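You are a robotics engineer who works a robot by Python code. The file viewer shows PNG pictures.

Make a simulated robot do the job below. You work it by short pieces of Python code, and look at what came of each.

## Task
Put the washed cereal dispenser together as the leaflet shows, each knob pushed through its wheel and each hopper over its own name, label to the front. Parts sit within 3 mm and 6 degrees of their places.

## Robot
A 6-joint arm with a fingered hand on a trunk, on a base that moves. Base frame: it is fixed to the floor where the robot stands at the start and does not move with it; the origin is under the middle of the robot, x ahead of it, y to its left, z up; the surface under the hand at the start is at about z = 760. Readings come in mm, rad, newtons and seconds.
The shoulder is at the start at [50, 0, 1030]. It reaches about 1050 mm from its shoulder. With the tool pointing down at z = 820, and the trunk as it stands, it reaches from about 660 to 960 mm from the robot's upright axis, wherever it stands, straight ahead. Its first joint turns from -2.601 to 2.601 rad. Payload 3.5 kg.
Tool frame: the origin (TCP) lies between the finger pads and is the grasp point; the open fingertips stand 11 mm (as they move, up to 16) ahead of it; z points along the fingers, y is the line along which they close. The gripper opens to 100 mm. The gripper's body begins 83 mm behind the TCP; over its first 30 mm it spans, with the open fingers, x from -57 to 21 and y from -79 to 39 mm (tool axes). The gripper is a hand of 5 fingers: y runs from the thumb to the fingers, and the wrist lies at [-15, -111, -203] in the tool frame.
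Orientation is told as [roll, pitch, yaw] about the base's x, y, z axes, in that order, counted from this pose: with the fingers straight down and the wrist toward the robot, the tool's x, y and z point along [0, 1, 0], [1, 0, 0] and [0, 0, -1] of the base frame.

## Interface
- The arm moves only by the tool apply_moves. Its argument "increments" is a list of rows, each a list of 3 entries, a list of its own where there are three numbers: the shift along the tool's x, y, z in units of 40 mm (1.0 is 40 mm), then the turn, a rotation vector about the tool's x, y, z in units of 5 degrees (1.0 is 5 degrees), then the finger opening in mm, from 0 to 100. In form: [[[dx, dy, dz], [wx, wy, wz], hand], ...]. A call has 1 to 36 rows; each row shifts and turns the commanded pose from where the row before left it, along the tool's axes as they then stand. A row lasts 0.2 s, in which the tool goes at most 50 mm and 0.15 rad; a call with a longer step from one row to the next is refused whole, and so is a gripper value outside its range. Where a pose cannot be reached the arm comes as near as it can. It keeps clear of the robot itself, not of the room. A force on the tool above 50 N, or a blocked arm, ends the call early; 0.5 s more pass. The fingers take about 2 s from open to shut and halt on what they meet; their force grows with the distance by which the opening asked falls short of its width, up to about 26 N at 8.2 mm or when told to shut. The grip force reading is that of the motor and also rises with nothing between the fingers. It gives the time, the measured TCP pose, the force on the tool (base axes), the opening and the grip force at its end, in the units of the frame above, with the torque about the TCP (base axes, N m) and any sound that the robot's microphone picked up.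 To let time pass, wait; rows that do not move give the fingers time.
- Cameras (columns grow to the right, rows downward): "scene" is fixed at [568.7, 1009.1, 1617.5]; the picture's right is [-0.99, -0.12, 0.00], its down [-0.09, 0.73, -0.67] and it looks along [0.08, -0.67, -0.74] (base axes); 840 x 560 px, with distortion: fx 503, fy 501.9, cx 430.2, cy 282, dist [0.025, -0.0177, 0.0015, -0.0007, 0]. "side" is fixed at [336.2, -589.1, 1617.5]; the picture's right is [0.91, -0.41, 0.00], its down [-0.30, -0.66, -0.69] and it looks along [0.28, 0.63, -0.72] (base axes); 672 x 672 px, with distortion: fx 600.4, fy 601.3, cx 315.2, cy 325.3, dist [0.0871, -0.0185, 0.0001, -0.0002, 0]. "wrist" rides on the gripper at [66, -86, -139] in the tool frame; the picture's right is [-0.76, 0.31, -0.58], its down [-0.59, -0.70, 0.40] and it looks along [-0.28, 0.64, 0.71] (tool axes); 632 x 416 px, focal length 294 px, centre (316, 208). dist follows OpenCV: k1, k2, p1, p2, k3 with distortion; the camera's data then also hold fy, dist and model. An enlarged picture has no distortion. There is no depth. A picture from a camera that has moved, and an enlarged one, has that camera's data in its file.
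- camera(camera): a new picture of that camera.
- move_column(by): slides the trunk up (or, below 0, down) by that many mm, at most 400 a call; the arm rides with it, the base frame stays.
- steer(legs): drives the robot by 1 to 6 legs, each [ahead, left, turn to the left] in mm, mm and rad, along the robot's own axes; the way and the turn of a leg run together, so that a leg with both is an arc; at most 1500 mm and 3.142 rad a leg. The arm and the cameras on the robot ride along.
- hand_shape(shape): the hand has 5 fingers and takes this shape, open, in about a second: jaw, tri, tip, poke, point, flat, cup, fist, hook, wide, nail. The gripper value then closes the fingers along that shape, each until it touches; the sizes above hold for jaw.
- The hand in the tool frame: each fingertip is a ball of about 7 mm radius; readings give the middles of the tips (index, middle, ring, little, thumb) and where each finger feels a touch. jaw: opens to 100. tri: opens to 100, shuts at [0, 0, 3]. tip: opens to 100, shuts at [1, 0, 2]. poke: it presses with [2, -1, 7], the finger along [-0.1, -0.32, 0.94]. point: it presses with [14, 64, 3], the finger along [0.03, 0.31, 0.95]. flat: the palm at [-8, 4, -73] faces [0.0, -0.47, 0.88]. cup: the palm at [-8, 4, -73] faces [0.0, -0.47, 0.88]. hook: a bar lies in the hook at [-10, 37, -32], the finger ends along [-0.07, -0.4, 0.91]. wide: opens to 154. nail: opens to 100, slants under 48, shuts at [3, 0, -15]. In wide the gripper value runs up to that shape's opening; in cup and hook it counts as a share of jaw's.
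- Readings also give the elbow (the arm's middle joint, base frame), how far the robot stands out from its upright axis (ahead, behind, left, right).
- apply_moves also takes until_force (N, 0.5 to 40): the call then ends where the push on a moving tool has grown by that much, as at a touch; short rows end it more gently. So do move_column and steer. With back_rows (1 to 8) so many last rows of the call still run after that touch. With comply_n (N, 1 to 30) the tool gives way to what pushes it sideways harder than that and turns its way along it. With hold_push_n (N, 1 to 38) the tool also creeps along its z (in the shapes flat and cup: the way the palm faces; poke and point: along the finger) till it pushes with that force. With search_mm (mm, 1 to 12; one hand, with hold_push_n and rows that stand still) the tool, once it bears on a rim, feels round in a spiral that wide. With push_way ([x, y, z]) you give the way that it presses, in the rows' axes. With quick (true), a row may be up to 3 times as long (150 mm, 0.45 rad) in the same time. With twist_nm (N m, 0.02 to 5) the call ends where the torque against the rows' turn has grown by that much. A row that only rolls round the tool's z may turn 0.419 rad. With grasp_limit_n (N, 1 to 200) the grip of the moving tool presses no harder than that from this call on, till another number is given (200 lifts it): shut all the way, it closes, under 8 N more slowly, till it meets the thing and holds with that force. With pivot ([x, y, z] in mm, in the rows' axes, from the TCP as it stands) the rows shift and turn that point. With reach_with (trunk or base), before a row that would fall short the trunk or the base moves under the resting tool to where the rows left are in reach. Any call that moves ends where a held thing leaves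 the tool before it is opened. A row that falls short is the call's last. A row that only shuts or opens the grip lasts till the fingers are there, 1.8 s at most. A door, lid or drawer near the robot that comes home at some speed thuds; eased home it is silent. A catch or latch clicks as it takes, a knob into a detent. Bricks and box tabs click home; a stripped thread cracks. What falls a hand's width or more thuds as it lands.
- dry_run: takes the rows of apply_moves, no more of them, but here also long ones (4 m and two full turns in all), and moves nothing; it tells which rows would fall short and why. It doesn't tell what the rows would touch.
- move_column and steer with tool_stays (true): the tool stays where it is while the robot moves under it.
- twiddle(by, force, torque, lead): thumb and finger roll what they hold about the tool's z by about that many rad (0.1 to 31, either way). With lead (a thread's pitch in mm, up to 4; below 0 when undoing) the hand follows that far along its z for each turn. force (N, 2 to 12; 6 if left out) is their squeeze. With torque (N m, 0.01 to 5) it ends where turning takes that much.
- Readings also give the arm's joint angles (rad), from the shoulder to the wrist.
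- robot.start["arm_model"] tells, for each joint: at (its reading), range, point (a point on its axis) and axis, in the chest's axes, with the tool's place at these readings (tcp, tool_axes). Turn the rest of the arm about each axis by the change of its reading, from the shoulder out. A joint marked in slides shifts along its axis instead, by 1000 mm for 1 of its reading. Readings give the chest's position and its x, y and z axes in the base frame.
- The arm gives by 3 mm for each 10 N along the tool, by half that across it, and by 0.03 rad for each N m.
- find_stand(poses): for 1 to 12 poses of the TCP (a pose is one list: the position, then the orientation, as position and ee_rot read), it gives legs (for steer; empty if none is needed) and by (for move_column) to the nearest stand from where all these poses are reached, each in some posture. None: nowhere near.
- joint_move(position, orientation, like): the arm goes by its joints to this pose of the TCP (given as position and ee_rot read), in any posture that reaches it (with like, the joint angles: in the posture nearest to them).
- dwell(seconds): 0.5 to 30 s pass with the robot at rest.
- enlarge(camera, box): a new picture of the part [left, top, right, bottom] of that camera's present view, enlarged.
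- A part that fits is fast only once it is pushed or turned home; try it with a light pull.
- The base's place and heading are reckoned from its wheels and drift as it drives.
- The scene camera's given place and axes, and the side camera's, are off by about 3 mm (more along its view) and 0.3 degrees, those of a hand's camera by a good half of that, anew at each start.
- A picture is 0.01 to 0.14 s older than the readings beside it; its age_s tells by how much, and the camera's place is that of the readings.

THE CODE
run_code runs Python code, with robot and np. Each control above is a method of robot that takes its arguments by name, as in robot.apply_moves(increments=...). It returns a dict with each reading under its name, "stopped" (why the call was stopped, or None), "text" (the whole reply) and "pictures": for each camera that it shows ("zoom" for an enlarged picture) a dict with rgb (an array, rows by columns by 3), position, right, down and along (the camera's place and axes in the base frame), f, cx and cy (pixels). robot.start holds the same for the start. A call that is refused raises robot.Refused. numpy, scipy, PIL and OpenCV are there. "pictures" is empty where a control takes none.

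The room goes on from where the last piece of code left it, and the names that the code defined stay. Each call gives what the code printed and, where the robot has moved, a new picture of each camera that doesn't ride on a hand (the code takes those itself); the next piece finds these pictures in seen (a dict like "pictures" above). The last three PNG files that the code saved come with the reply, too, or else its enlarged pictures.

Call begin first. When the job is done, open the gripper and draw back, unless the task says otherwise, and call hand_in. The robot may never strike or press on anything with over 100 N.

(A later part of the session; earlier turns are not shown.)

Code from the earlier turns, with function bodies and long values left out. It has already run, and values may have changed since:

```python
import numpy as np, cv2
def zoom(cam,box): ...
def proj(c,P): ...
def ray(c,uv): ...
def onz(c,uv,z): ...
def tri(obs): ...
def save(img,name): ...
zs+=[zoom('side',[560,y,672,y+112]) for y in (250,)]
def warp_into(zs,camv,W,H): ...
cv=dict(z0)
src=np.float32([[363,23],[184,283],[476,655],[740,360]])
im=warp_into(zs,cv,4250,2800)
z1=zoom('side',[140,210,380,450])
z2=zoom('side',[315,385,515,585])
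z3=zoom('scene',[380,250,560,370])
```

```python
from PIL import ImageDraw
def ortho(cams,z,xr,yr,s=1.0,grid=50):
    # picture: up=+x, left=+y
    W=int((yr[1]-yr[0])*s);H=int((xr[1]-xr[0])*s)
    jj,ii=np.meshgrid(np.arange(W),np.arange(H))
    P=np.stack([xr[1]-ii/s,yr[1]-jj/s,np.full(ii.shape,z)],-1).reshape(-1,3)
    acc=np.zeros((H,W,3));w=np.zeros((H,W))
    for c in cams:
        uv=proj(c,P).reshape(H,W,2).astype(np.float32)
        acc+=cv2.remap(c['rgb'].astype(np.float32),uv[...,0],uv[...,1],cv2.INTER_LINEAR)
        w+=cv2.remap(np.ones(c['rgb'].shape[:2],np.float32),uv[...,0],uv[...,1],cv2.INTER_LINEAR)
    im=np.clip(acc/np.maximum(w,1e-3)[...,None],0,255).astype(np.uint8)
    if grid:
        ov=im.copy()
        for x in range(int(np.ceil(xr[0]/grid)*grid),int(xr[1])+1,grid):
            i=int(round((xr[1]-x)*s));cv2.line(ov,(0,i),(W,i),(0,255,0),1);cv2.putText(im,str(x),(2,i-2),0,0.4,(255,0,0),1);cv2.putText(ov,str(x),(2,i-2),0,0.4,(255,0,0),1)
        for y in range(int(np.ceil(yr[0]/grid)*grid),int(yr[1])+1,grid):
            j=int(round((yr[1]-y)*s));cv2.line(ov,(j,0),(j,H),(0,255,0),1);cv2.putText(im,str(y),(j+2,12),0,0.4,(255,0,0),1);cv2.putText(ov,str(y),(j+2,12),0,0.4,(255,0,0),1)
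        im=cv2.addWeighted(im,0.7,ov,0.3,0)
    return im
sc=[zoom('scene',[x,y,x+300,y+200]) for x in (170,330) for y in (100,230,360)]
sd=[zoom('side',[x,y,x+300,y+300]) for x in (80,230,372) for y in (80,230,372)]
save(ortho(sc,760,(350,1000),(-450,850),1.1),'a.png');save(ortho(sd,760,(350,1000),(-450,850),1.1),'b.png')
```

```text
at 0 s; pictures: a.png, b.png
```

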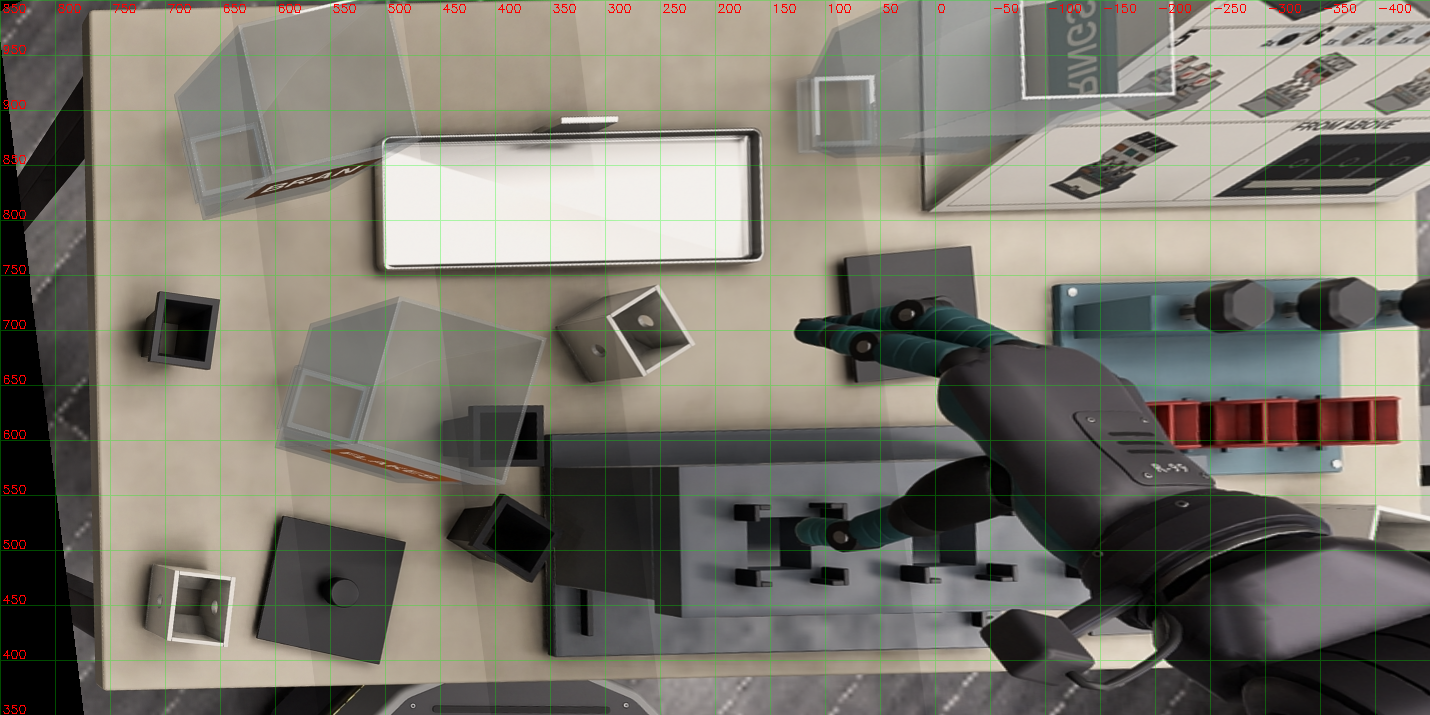

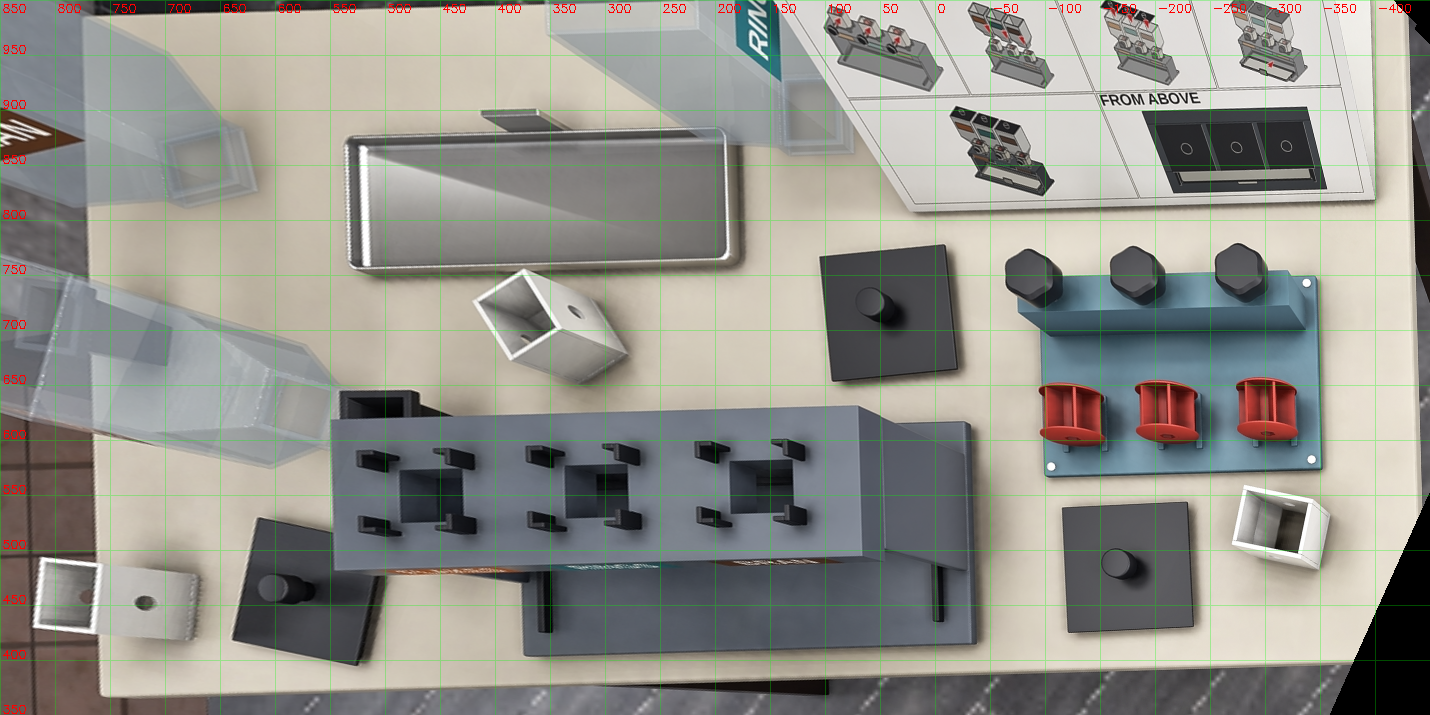

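```python
import time
from scipy.spatial.transform import Rotation as Rot
R0=np.array([[0,1,0],[1,0,0],[0,0,-1.]]).T
def Rof(e): return Rot.from_euler('xyz',e).as_matrix()@R0
def eof(R): return Rot.from_matrix(R@R0.T).as_euler('xyz')
def Rz(d): return Rot.from_euler('z',d,degrees=True).as_matrix()
def Ry(d): return Rot.from_euler('y',d,degrees=True).as_matrix()
def Rx(d): return Rot.from_euler('x',d,degrees=True).as_matrix()
S={'r':robot.start,'g':100}
def upd(r):
    S['r']=r;return r
def pos(): return np.array(S['r']['position'],float)
def rot(): return Rof(S['r']['ee_rot'])
def zoomat(cam,P,half):
    c=robot.start['pictures'][cam] if cam!='wrist' else robot.camera(camera='wrist')['pictures']['wrist']
    H,W=c['rgb'].shape[:2]
    u,v=proj(c,P)[0]; hw=half*W/H
    u=np.clip(u,hw,W-hw);v=np.clip(v,half,H-half)
    return zoom(cam,[round(u-hw),round(v-half),round(u+hw),round(v+half)])
def cat(ims,h=None):
    h=h or min(i.shape[0] for i in ims)
    return np.hstack([cv2.resize(i,(int(i.shape[1]*h/i.shape[0]),h),interpolation=cv2.INTER_AREA) for i in ims])
out=[]
for sh in ['tri','tip','nail','wide','jaw']:
    r=upd(robot.hand_shape(shape=sh)); print(sh,r['fingertips'],r['opening'])
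    out.append(zoomat('side',pos()+[-10,0,40],65)['rgb'])
print(r['text'])
save(np.vstack([cat(out[:3],500),cat(out[2:],500)]),'a.png')
```

```text
tri [[9.4, 54.4, -0.1], [-8.4, 57.2, 3.6], [-23.6, -15.4, -34.9], [-34.8, -13.5, -40.8], [-0.2, -57.5, 3.1]] 99.7
tip [[0.7, 55.1, -0.8], [-9.8, -10.9, -29.2], [-24.1, -17.1, -40.4], [-32.9, -15.3, -47.9], [-0.2, -57.5, 3.1]] 99.7
nail [[0.7, 55.1, -0.8], [-8.5, -11.0, -32.3], [-23.2, -16.6, -41.6], [-32.9, -15.3, -47.9], [-0.2, -57.5, 3.1]] 99.7
wide [[6.0, 81.5, -18.2], [-11.1, 80.4, -13.4], [-28.0, 75.6, -14.5], [-47.4, 69.6, -32.3], [1.7, -85.3, -13.5]] 151.2
jaw [[6.4, 55.4, -0.9], [-11.1, 61.5, 2.5], [-27.7, 62.6, -0.8], [-44.0, 57.7, -23.8], [2.7, -58.9, 3.4]] 99.8
time: 4.5
position: [594.6, 445.4, 1080.5]
ee_rot: [-0.001, -0.004, 0.0]
wrist_force: [-0.3, 0.0, 0.7]
wrist_torque: [0.0, -0.02, -0.02]
opening: 99.8
gripper_force: 0.1
shape: jaw
fingertips: [[6.4, 55.4, -0.9], [-11.1, 61.5, 2.5], [-27.7, 62.6, -0.8], [-44.0, 57.7, -23.8], [2.7, -58.9, 3.4]]
joint angles: [-0.778, 1.967, 0.0, 0.182, -0.438, -1.484, 0.707]
elbow: [418.1, 364.2, 1247.3]
trunk travel left (down, up): [-525.0, 185.0]
robot x, y, heading: [-2.4, -1.1, 0.001]
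stands out: [668.0, 310.0, 530.0, 310.0]
chest position: [-0.7, 1.6, 1028.9]
chest axes: [[1.0, 0.0, 0.0009], [0.0, 1.0, -0.0016], [-0.0009, 0.0016, 1.0]]
at 4 s; pictures: scene, side, a.png
```

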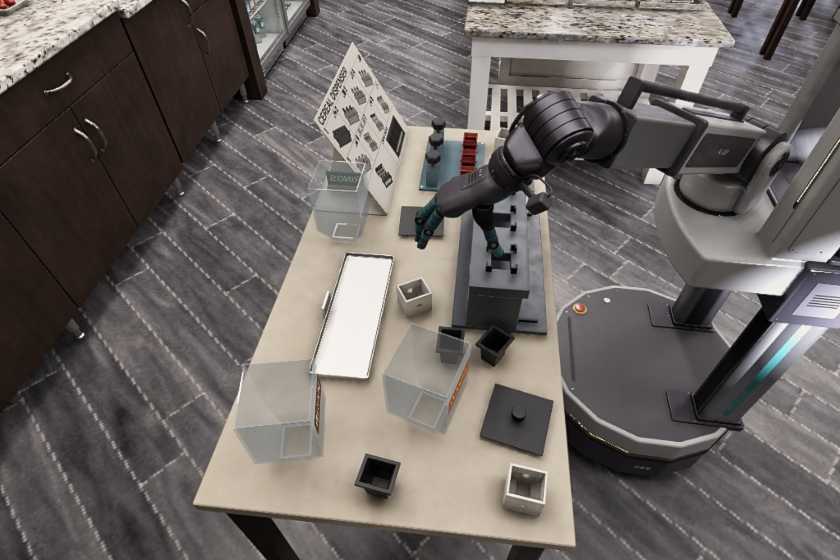

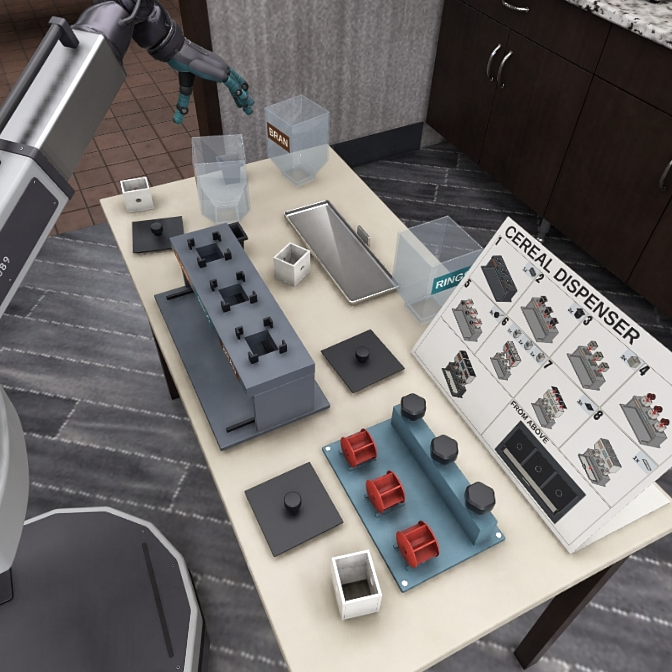

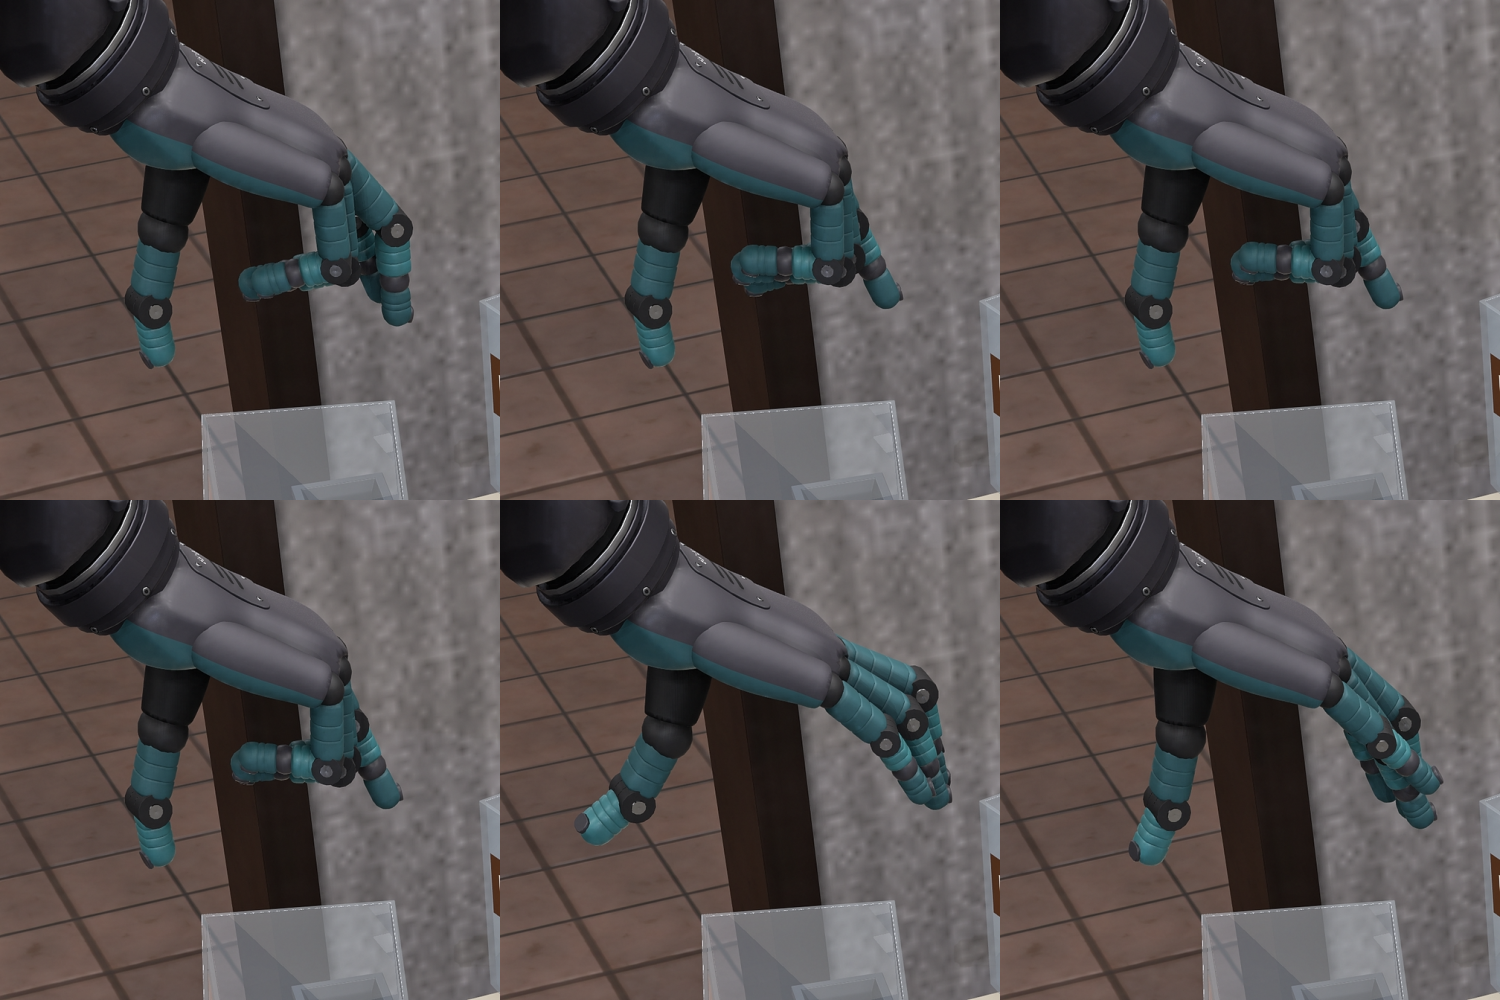

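```python
def mkrows(way,g,step=30,astep=0.1,P0=None,Rs=None):
    # way: list of (P,R); straight pieces
    p=pos() if P0 is None else np.array(P0,float); R=rot() if Rs is None else Rs
    rows=[]
    for P,Rt in way:
        P=np.array(P,float); Rt=R if Rt is None else Rt
        rv=Rot.from_matrix(R.T@Rt).as_rotvec()
        n=int(max(1,np.ceil(np.linalg.norm(P-p)/step),np.ceil(np.linalg.norm(rv)/astep)))
        dR=Rot.from_rotvec(rv/n).as_matrix(); d=(P-p)/n
        for i in range(n):
            rows.append([list(map(float,R.T@d/40)),list(map(float,np.degrees(rv/n)/5)),float(g)])
            R=R@dR
        p=P
    return rows
def st(r=None,tag=''):
    r=r or S['r']
    print(tag,'p',r['position'],'e',np.round(np.degrees(r['ee_rot']),1),'F',r['wrist_force'],'op',r['opening'],'gf',r['gripper_force'],'stop',r['stopped'])
Rd=lambda yaw: Rz(yaw)@R0
rows=mkrows([([680,300,1020],Rd(0))],100)
d=robot.dry_run(increments=rows);print(d)
d=robot.dry_run(increments=mkrows([([515,170,1020],Rd(0))],100));print(d)
r=upd(robot.apply_moves(increments=rows));st();print(r['text'])
for i in range(3):
    r=upd(robot.apply_moves(increments=[[[0,0,0],[0,0,0],100]]));st()
w=robot.camera(camera='wrist');print(w.keys());save(w['pictures']['wrist']['rgb'],'a.png')
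```

```text
{'stopped': None, 'text': 'every row is in reach\nfingertips at the last pose, as now bent (base frame): [[737.0, 304.0, 1022.0], [743.0, 287.0, 1019.0], [743.0, 271.0, 1022.0], [739.0, 254.0, 1045.0], [622.0, 300.0, 1018.0]]', 'every row is in reach': '', 'fingertips at the last pose, as now bent (base frame)': [[737.0, 304.0, 1022.0], [743.0, 287.0, 1019.0], [743.0, 271.0, 1022.0], [739.0, 254.0, 1045.0], [622.0, 300.0, 1018.0]], 'pictures': {}}
{'stopped': None, 'text': 'would fall short: row 8, 9, 10 (row 8: joint 3 at its end (1 is at the shoulder); short by 12.0 mm and 0.0 rad; the last pose is in reach with the trunk moved by -100.0 mm; with reach_with the robot looks for a place from which the rows are in reach)\nfingertips at the last pose, as now bent (base frame): [[572.0, 175.0, 1023.0], [578.0, 158.0, 1020.0], [578.0, 142.0, 1023.0], [574.0, 125.0, 1046.0], [457.0, 171.0, 1018.0]]', 'would fall short': 'row 8, 9, 10 (row 8: joint 3 at its end (1 is at the shoulder); short by 12.0 mm and 0.0 rad; the last pose is in reach with the trunk moved by -100.0 mm; with reach_with the robot looks for a place from which the rows are in reach)', 'fingertips at the last pose, as now bent (base frame)': [[572.0, 175.0, 1023.0], [578.0, 158.0, 1020.0], [578.0, 142.0, 1023.0], [574.0, 125.0, 1046.0], [457.0, 171.0, 1018.0]], 'pictures': {}}
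 p [681.1, 297.9, 1021.0] e [ 0.1 -0.1  0.1] F [0.5, -0.1, 0.4] op 98.8 gf 0.0 stop None
time: 6.8
position: [681.1, 297.9, 1021.0]
ee_rot: [0.001, -0.002, 0.001]
wrist_force: [0.5, -0.1, 0.4]
wrist_torque: [0.0, 0.01, 0.0]
opening: 98.8
gripper_force: 0.0
shape: jaw
fingertips: [[6.4, 55.4, -0.9], [-10.3, 57.0, 4.4], [-27.2, 57.9, 0.7], [-44.7, 53.9, -20.3], [0.2, -57.5, 2.9]]
joint angles: [-0.496, 1.887, 0.0, 0.143, -0.298, -1.314, 0.487]
elbow: [486.8, 235.3, 1190.9]
joints allow a turn about the tool's z of: [1.222, -1.396]
trunk travel left (down, up): [-525.0, 185.0]
robot x, y, heading: [-2.4, -1.1, 0.001]
stands out: [751.0, 310.0, 383.0, 310.0]
chest position: [-0.5, 1.2, 1028.9]
chest axes: [[1.0, 0.0, 0.0007], [0.0, 1.0, -0.0013], [-0.0007, 0.0013, 1.0]]
 p [681.1, 298.0, 1020.9] e [ 0.1 -0.1  0.1] F [0.2, -0.2, 0.2] op 98.8 gf 0.1 stop None
 p [681.1, 298.0, 1021.0] e [ 0.1 -0.1  0.1] F [-0.3, -0.1, 0.4] op 98.8 gf 0.0 stop None
 p [681.1, 298.0, 1021.0] e [ 0.1 -0.1  0.1] F [-0.1, -0.4, -0.1] op 98.8 gf 0.0 stop None
dict_keys(['stopped', 'text', 'taken', 'pictures'])
at 8 s; pictures: scene, side, a.png
```

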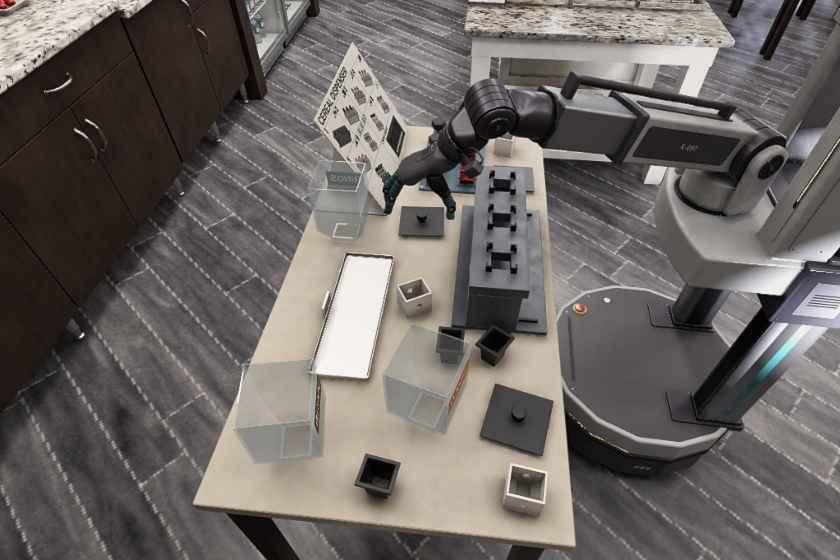

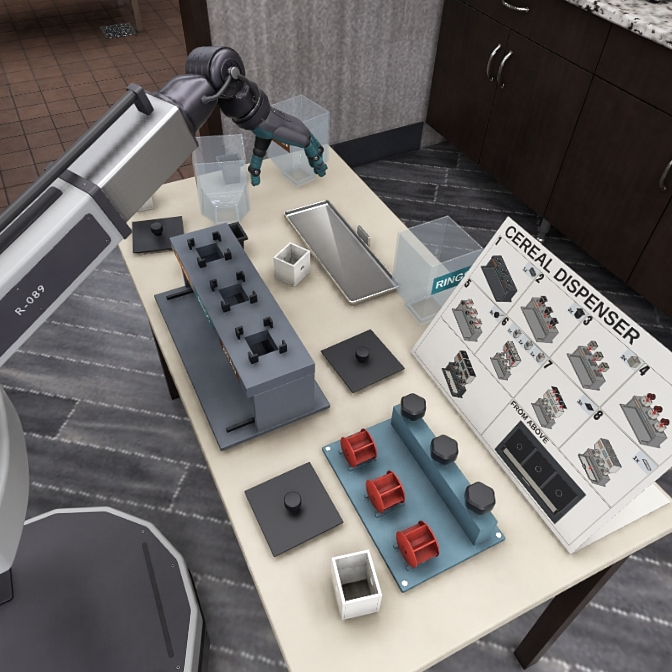

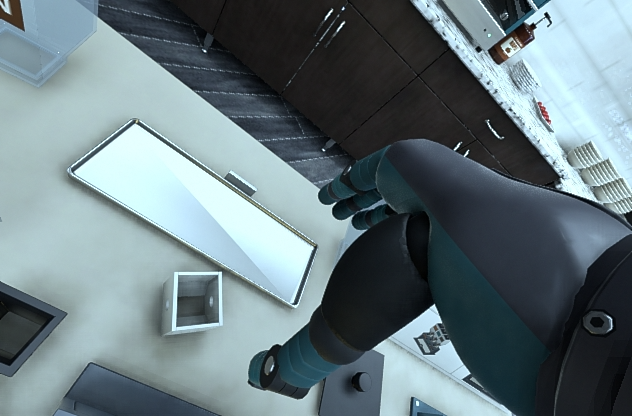

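```python
r=upd(robot.steer(legs=[[-160,170,0]]));print(r['text'])
```

```text
time: 9.9
position: [522.3, 464.9, 1020.8]
ee_rot: [0.001, 0.001, -0.003]
wrist_force: [-0.4, 0.0, 0.1]
wrist_torque: [0.02, -0.02, 0.01]
opening: 98.8
gripper_force: 0.0
shape: jaw
fingertips: [[6.4, 55.4, -0.9], [-10.3, 57.0, 4.4], [-27.2, 57.9, 0.7], [-44.7, 53.9, -20.3], [0.2, -57.5, 2.9]]
joint angles: [-0.496, 1.887, 0.0, 0.143, -0.298, -1.314, 0.487]
elbow: [326.7, 403.8, 1192.5]
trunk travel left (down, up): [-525.0, 185.0]
robot x, y, heading: [-158.9, 170.6, -0.007]
stands out: [751.0, 332.0, 383.0, 310.0]
chest position: [-160.9, 172.1, 1029.6]
chest axes: [[1.0, -0.0051, 0.0008], [0.0051, 1.0, -0.0014], [-0.0007, 0.0014, 1.0]]
at 10 s; pictures: scene, side
```

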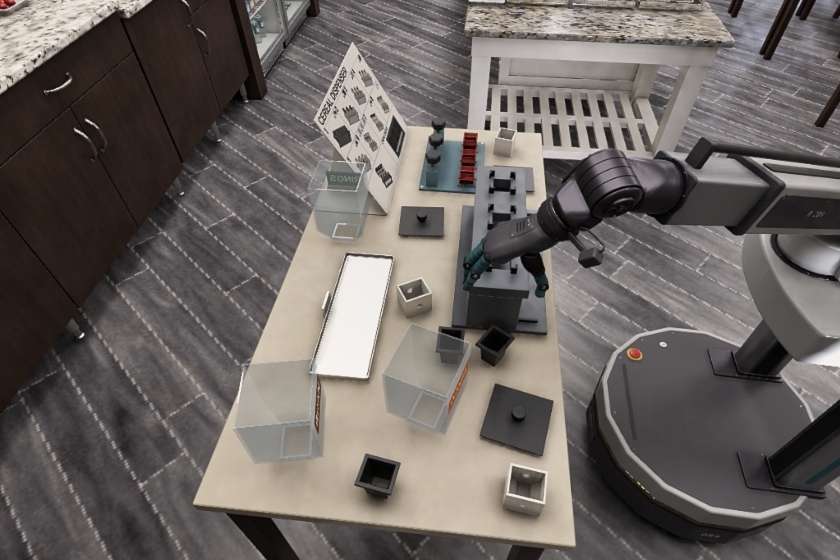

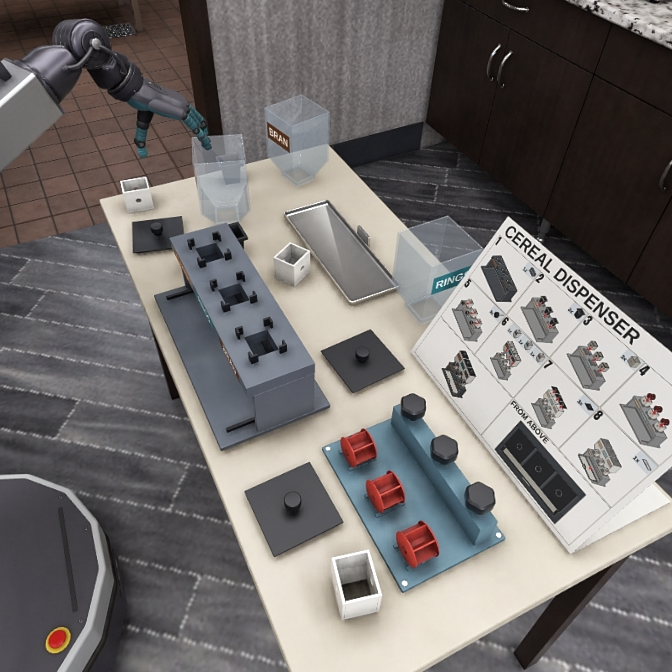

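```python
class Bad(Exception): pass
def run(rows,check=True,**kw):
    if check:
        d=robot.dry_run(increments=rows[:36])
        if 'every row is in reach' not in d['text']: raise Bad(d['text'])
    for i in range(0,len(rows),36):
        if i and check:
            d=robot.dry_run(increments=rows[i:i+36])
            if 'every row is in reach' not in d['text']: raise Bad(d['text'])
        r=upd(robot.apply_moves(increments=rows[i:i+36],**kw))
        if r['stopped']: break
    return r
def go(P=None,R=None,g=None,step=30,astep=0.1,fix=0,via=(),**kw):
    if g is not None: S['g']=g
    P=pos() if P is None else np.array(P,float); R=rot() if R is None else R
    r=run(mkrows(list(via)+[(P,R)],S['g'],step,astep),**kw)
    if r['stopped']:
        st(r,'STOPPED'); return r
    for i in range(fix):
        if np.linalg.norm(pos()-P)<0.3 and np.linalg.norm(Rot.from_matrix(rot().T@R).as_rotvec())<0.003: break
        r=run(mkrows([(P,R)],S['g'])+[[[0,0,0],[0,0,0],S['g']]],check=False)
    return r
def still(n=2): return run([[[0,0,0],[0,0,0],S['g']]]*n,check=False)
def wcam(): 
    c=robot.camera(camera='wrist')['pictures']['wrist']; return c
def wmos(boxes): return [zoom('wrist',b) for b in boxes]
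def tag(c,name):
    c['cam']=name;c['tp']=pos();c['tR']=rot();return c
ref={}
ref['side']=[zoom('side',[x,y,x+112,y+112]) for x in (140,235) for y in (215,290,350)]
calib=[]
poses=[([500,250,1010],Rd(0)),([500,120,1000],Rd(0)),([470,20,1020],Rd(0)),([540,60,1000],Rd(-50)),([540,220,1000],Rd(-50)),([500,300,1000],Rd(45)),([480,140,1010],Rd(45)),([480,160,1020],Rz(0)@Ry(25)@R0)]
ims=[]
for P,R in poses:
    try:
        go(P,R,fix=1);still();st()
    except Bad as e:
        print(P,e);continue
    full=tag(wcam(),'wrist')
    zz=[tag(zoom('wrist',b),'wrist') for b in ([0,0,210,138],[170,0,380,138],[0,138,210,276],[170,138,380,276],[0,276,210,414],[170,276,380,414],[340,276,550,414])]
    calib.append((full,zz));ims.append(full['rgb'])
while len(ims)<9: ims.append(ims[0]*0)
save(np.vstack([cat(ims[i:i+3],330) for i in (0,3,6)]),'a.png')
print({k:v for k,v in zz[0].items() if k!='rgb'},zz[0]['rgb'].shape)
```

```text
p [499.1, 251.0, 1009.1] e [0.  0.1 0.3] F [-0.6, 1.1, 0.2] op 98.8 gf 0.1 stop None
 p [498.5, 120.7, 998.3] e [-0.4 -0.1 -0.2] F [-0.5, -0.1, 0.8] op 98.8 gf 0.1 stop None
 p [468.2, 20.7, 1019.4] e [ 0.  -0.2 -0.1] F [-0.2, -0.1, -0.6] op 98.8 gf 0.1 stop None
 p [540.9, 59.4, 1000.4] e [  0.1   0.1 -50.2] F [0.2, -0.4, 0.2] op 98.8 gf 0.1 stop None
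 p [540.2, 219.9, 1001.2] e [  0.1  -0.2 -49.7] F [0.5, -0.8, 0.2] op 98.8 gf 0.1 stop None
 p [499.9, 299.3, 999.5] e [-0.1  0.2 45. ] F [0.0, -0.4, 0.2] op 98.8 gf 0.1 stop None
 p [480.0, 140.0, 1010.0] e [ 0.5 -0.3 45. ] F [-0.2, 0.1, 0.2] op 98.8 gf 0.0 stop None
 p [479.3, 161.7, 1018.9] e [ 0.1 25.2 -0.1] F [0.6, 0.5, -0.7] op 98.8 gf 0.0 stop None
{'position': array([ 461.2,  225.9, 1180.7]), 'right': array([ 0.5, -0.8,  0.4]), 'down': array([-0.8, -0.6, -0.1]), 'along': array([ 0.3, -0.3, -0.9]), 'f': 884.0, 'cx': 951.0, 'cy': 626.0, 'age_s': 0.029, 'cam': 'wrist', 'tp': array([ 479.3,  161.7, 1018.9]), 'tR': array([[ 0. ,  0.9, -0.4],
       [ 1. , -0. ,  0. ],
       [ 0. , -0.4, -0.9]])} (416, 632, 3)
at 36 s; pictures: scene, side, a.png
```

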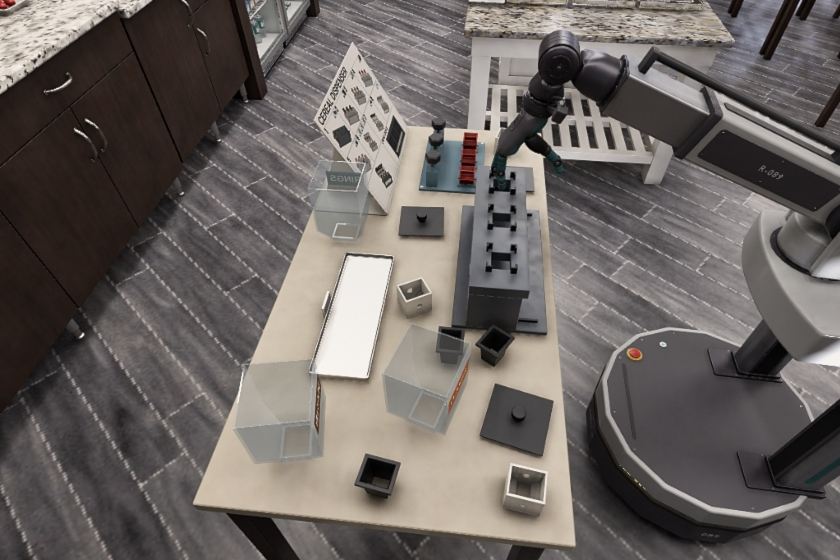

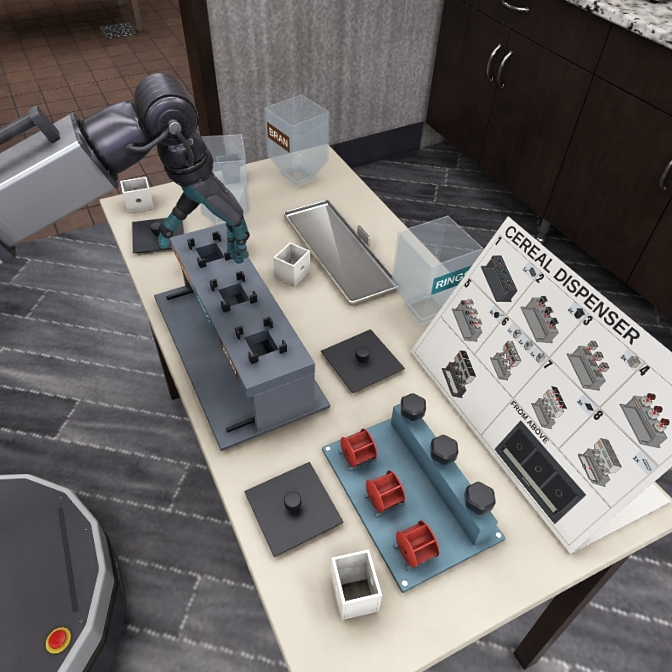

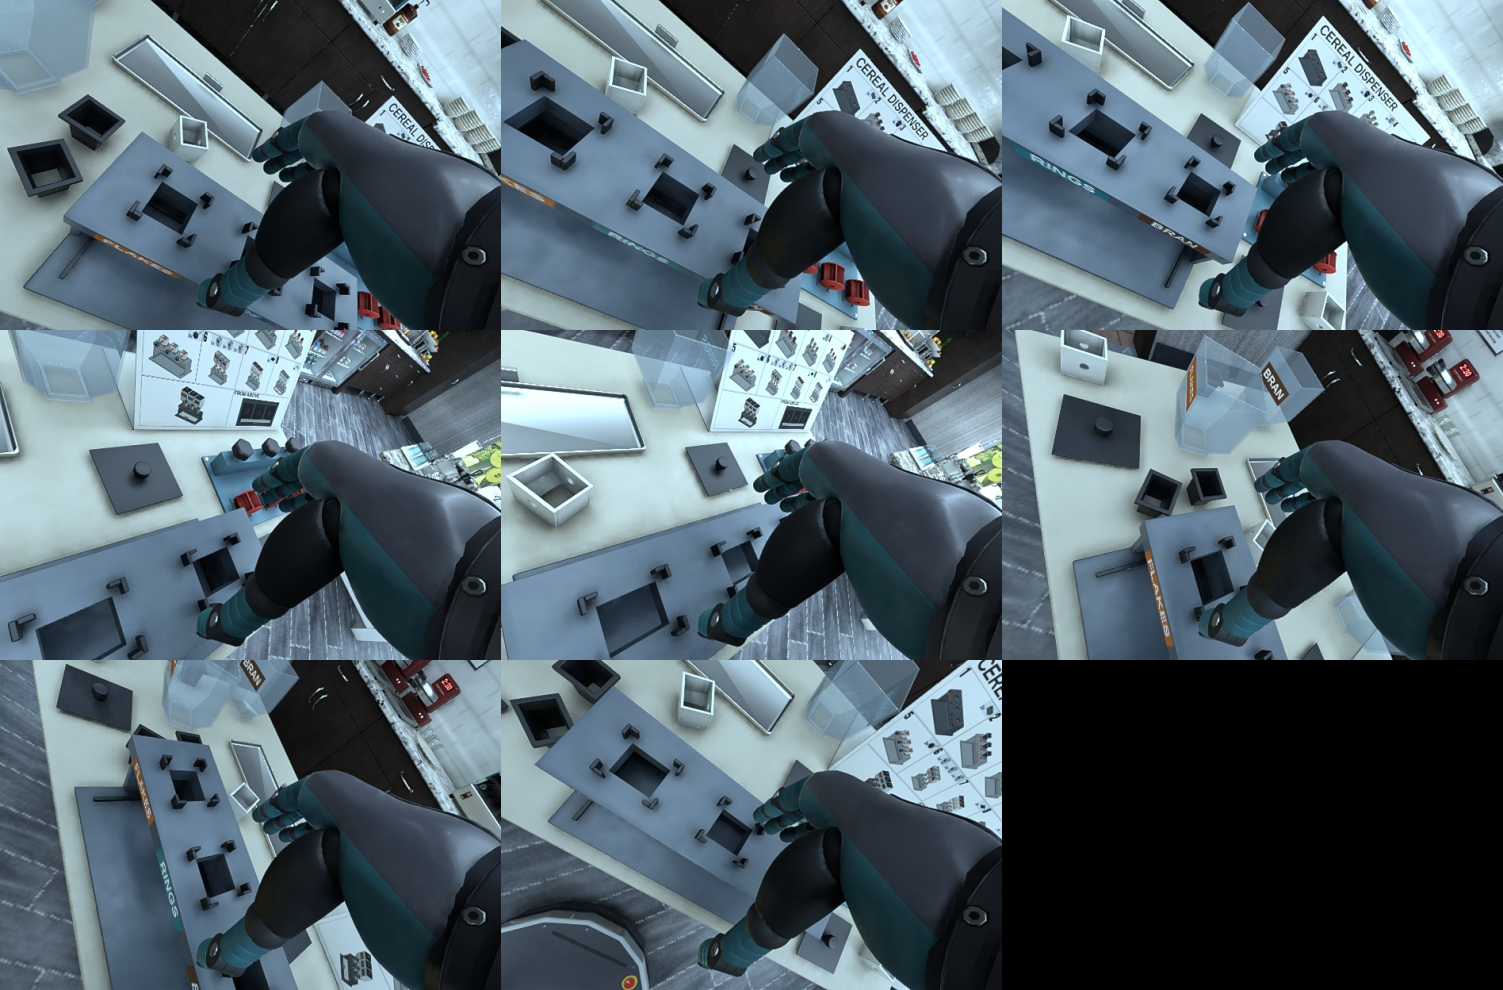

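```python
for uv in [(82,78),(241,34),(298,502),(488,429),(155,109),(210,92),(233,132),(218,223),(279,205),(303,251),(290,354),(356,335),(387,389)]:
    print(uv,onz(z1,uv,901))
for uv in [(39,238),(531,545),(226,667)]: print(uv,onz(z1,uv,773))
save(cat([ortho([z1],901,(440,600),(-60,380),3,10)]),'a.png')
save(ortho(calib[1][1],901,(440,600),(60,380),4,10),'b.png')
```

```text
(82, 78) [458.4 359.9 901. ]
(241, 34) [572.9 362.8 901. ]
(298, 502) [469.8 -42.8 901. ]
(488, 429) [582.9 -38.  901. ]
(155, 109) [494.3 307.4 901. ]
(210, 92) [533.3 309.6 901. ]
(233, 132) [534.3 263.3 901. ]
(218, 223) [498.2 183.3 901. ]
(279, 205) [538.3 183.5 901. ]
(303, 251) [537.9 138.  901. ]
(290, 354) [501.9  60.3 901. ]
(356, 335) [542.   58.7 901. ]
(387, 389) [542.9  12.3 901. ]
(39, 238) [403.7 359.3 773. ]
(531, 545) [613.  -35.2 773. ]
(226, 667) [415.1 -41.4 773. ]
at 36 s; pictures: a.png, b.png
```

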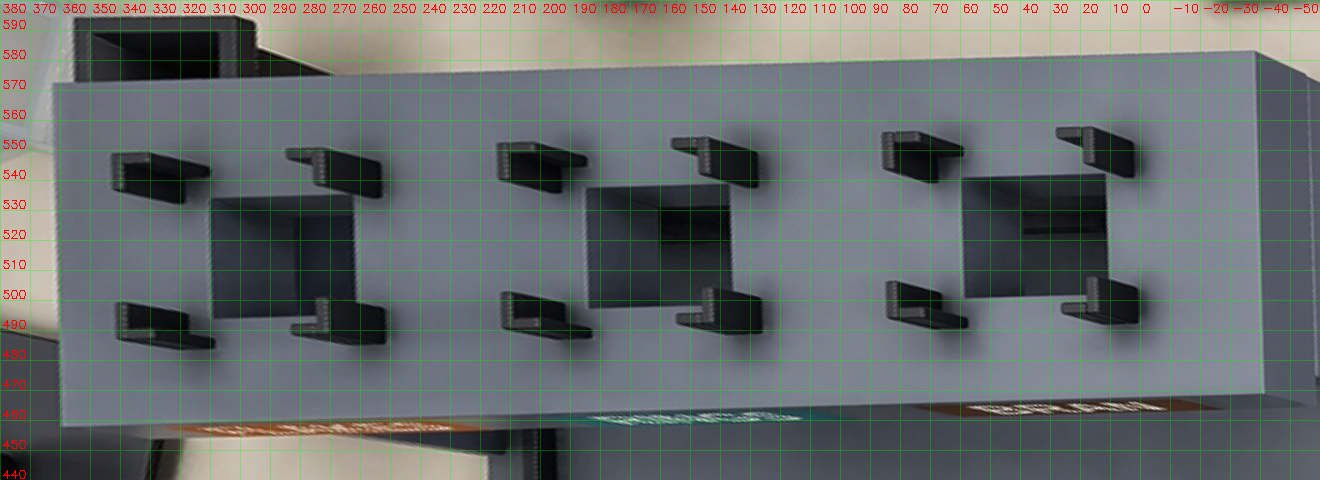

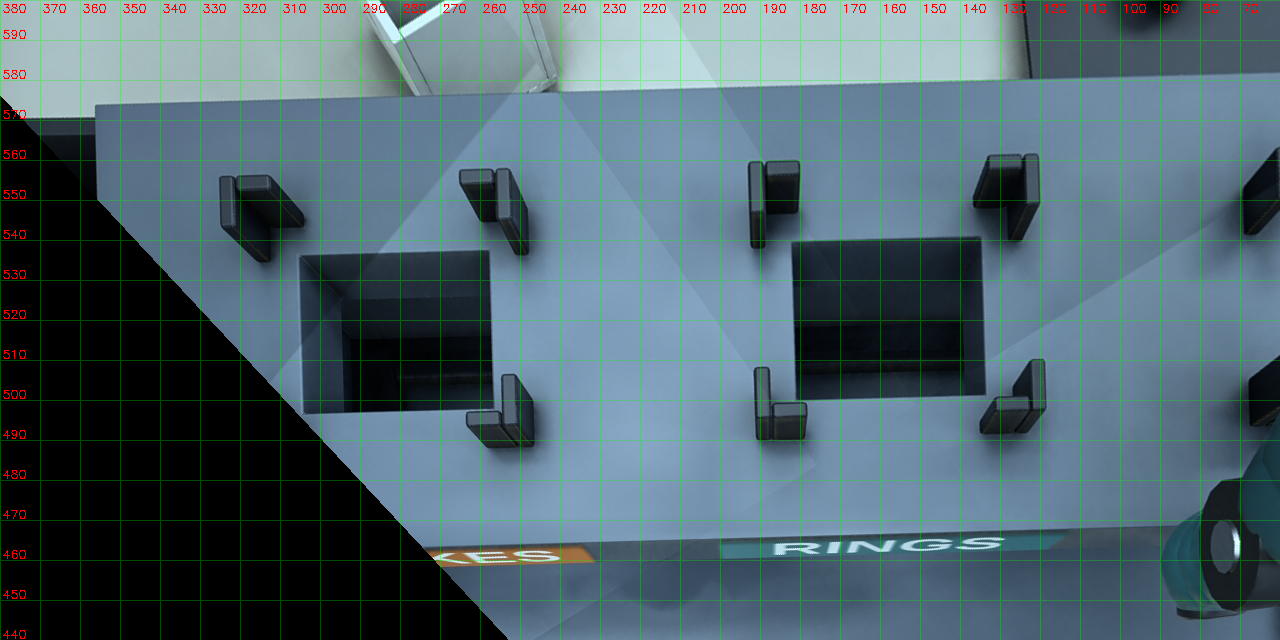

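```python
from scipy.optimize import least_squares
from scipy.ndimage import map_coordinates, gaussian_filter
def proj(c,P):
    P=np.atleast_2d(np.array(P,float))-c['position']
    x=P@c['right'];y=P@c['down'];z=P@c['along']
    z=np.where(z<1,1e-3,z)
    u=x/z;v=y/z
    if 'dist' in c:
        k1,k2,p1,p2,k3=c['dist'];r2=u*u+v*v
        f=1+k1*r2+k2*r2**2+k3*r2**3
        u,v=u*f+2*p1*u*v+p2*(r2+2*u*u), v*f+p1*(r2+2*v*v)+2*p2*u*v
    return np.stack([c['f']*u+c['cx']-0.5,c.get('fy',c['f'])*v+c['cy']-0.5],-1)
_ray0=ray
def ray(c,uv): return _ray0(c,(uv[0]+0.5,uv[1]+0.5))
CAL={'wrist':np.zeros(6),'scene':np.zeros(6),'side':np.zeros(6)}
def corr(c,cal=None,odo=None):
    d=(cal or CAL)[c['cam']]
    Rc=np.array([c['right'],c['down'],c['along']]).T
    U,_,Vt=np.linalg.svd(Rc);Rc=U@Vt
    o=dict(c); o['position']=c['position']+Rc@d[:3]
    Rc=Rc@Rot.from_rotvec(np.radians(d[3:])).as_matrix()
    if c['cam']=='wrist':
        od=c.get('odo',np.zeros(4)) if odo is None else odo
        Q=Rz(od[3]); o['position']=Q@(o['position']-OC)+OC+od[:3]; Rc=Q@Rc
    o['right'],o['down'],o['along']=Rc.T
    return o
OC=np.array([520,160,900.])
def rect(hx,hy,z,cx=0,cy=0):
    p=np.array([[cx-hx,cy-hy,z],[cx+hx,cy-hy,z],[cx+hx,cy+hy,z],[cx-hx,cy+hy,z]],float)
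    return [(p[i],p[(i+1)%4]) for i in range(4)]
def xf(segs,T,R): return np.array(segs)@R.T+np.array(T)
HANDPOLY=np.array([[312,190],[385,132],[440,135],[632,195],[632,416],[440,416],[420,305],[360,365],[305,405],[240,385],[245,345],[300,315],[345,235],[320,225]],np.float32)
def fulluv(c,uv):
    return (uv-[c['cx'],c['cy']])/c['f']*293.7+[316,208]
def inhand(c,uv):
    q=fulluv(c,uv);poly=c.get('poly',HANDPOLY)
    if poly is None: return np.zeros(len(q),bool)
    return np.array([cv2.pointPolygonTest(poly,(float(a),float(b)),False)>=0 for a,b in q])
def blurred(c):
    if 'bl' not in c: c['bl']=cv2.GaussianBlur(np.sqrt(c['rgb'].astype(np.float32)+8)*16,(0,0),0.9)
    return c['bl']
def findedges(c,cc,segs,wmm,sp=3.0,thr=1.5,vis=None,pol=None):
    H,W=c['rgb'].shape[:2];out=[]
    img=blurred(c)
    for k,(A,B) in enumerate(segs):
        L=np.linalg.norm(B-A);n=max(1,int(L/sp));t=(np.arange(n)+0.5)/n
        P=A+(B-A)*t[:,None]
        dep=(P-cc['position'])@cc['along']
        uv=proj(cc,P);tg=proj(cc,P+(B-A)/L*0.5)-uv
        tl=np.linalg.norm(tg,axis=1)+1e-9;tg/=tl[:,None];nr=np.stack([-tg[:,1],tg[:,0]],1)
        ok=(dep>30)&(uv[:,0]>8)&(uv[:,0]<W-8)&(uv[:,1]>8)&(uv[:,1]<H-8)
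        if vis is not None: ok&=vis(k,P,cc)
        if not ok.any(): continue
        if c['cam']=='wrist': ok[ok]=~inhand(c,uv[ok])
        if not ok.any(): continue
        t,uv,tg,nr,dep=t[ok],uv[ok],tg[ok],nr[ok],dep[ok]
        s=cc['f']/dep.mean();w=max(2.5,wmm*s)
        o=np.arange(-np.ceil(w)-1,np.ceil(w)+1.1,0.5)
        pts=uv[:,None,None,:]+o[None,:,None,None]*nr[:,None,None,:]+np.arange(-2,3)[None,None,:,None]*tg[:,None,None,:]
        m=pts.reshape(len(t),-1,2).astype(np.float32)
        v=cv2.remap(img,m[...,0],m[...,1],cv2.INTER_CUBIC,borderMode=cv2.BORDER_REPLICATE).reshape(len(t),len(o),5,3).mean(2)
        g=np.sqrt(((v[:,2:]-v[:,:-2])**2).mean(-1));oo=o[1:-1]
        pk=np.zeros_like(g,bool);pk[:,1:-1]=(g[:,1:-1]>=g[:,2:])&(g[:,1:-1]>g[:,:-2])
        sc_=np.where(pk&(g>thr),np.sqrt(g)*np.exp(-0.5*(oo/(0.7*w))**2),0)
        j=sc_.argmax(1)
        for i in range(len(t)):
            if sc_[i,j[i]]<=0: continue
            a,b,d=g[i,j[i]-1:j[i]+2];off=oo[j[i]]+0.25*(a-d)/(a-2*b+d-1e-9)
            q=uv[i]+off*nr[i]
            out.append([k,t[i],q[0],q[1],nr[i,0],nr[i,1],dep[i]/cc['f']])
    return np.array(out).reshape(-1,7)
def resid(cc,segs,E):
    k=E[:,0].astype(int);P=segs[k,0]+(segs[k,1]-segs[k,0])*E[:,1:2]
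    return ((proj(cc,P)-E[:,2:4])*E[:,4:6]).sum(1)*E[:,6]
def draw(cc,segs,col=(0,255,0),E=None,img=None,sc=1):
    im=(cc['rgb'] if img is None else img).copy()
    if sc!=1: im=cv2.resize(im,None,fx=sc,fy=sc,interpolation=cv2.INTER_CUBIC)
    for A,B in segs:
        if (A-cc['position'])@cc['along']<20 or (B-cc['position'])@cc['along']<20: continue
        a,b=((proj(cc,[A,B])+0.5)*sc-0.5)*16
        if max(abs(a).max(),abs(b).max())>1e7: continue
        cv2.line(im,tuple(int(x) for x in a),tuple(int(x) for x in b),col,1,cv2.LINE_AA,4)
    if E is not None:
        for e in E: cv2.circle(im,(int(e[2]*sc*16),int(e[3]*sc*16)),16,(255,0,0),-1,cv2.LINE_AA,4)
    return im
def standsegs(q):
    x,y,z,yaw,hx,hy,pit,xf_,xb,L=q
    s=rect((xb-xf_)/2,L,0,(xb+xf_)/2,0)
    for k in (1,0,-1): s+=rect(hx,hy,0,0,k*pit)
    return xf(s,[x,y,z],Rz(yaw))
def cornersegs(C): return np.array([(C[i],C[(i+1)%4]) for i in range(4)],float)
def boxtop(q): return xf(rect(q[4],q[5],0),q[:3],Rz(q[3]))
go([430,400,1080],Rd(30));st()
FS=[tag(zoom('side',[x,y,x+140,y+140]),'side') for x,y in [(150,215),(200,290),(100,150),(320,500),(225,180)]]
FC=[tag(zoom('scene',[x,y,x+180,y+120]),'scene') for x,y in [(390,200),(390,110),(420,410)]]
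qs=np.array([519.5,159.5,901,1.5,20,23.5,123.3,-54,60,201])
qH=[np.array([689.3,312,820.5,31.5+90,24.6,30]),]
for c,uv in [(robot.start['pictures']['side'],[(332,557),(369,550),(382,593),(341,602)]),(robot.start['pictures']['scene'],[(511,463),(547,469),(545,503),(505,496)])]:
    print(np.array([onz(c,u,820.5) for u in uv]))
save(cat([draw(corr(c),standsegs(qs)) for c in (FS[0],FC[0],FC[1])],450),'a.png')
```

```text
p [426.8, 396.9, 1082.6] e [-0.2 -0.2 30. ] F [0.1, -0.1, 0.0] op 98.8 gf 0.0 stop None
[[ 494.8 -292.4  820.5]
 [ 544.1 -304.2  820.5]
 [ 533.5 -359.1  820.5]
 [ 481.1 -347.6  820.5]]
[[480.1 663.7 820.5]
 [423.  666.2 820.5]
 [427.8 719.3 820.5]
 [488.5 716.7 820.5]]
at 39 s; pictures: scene, side, a.png
```

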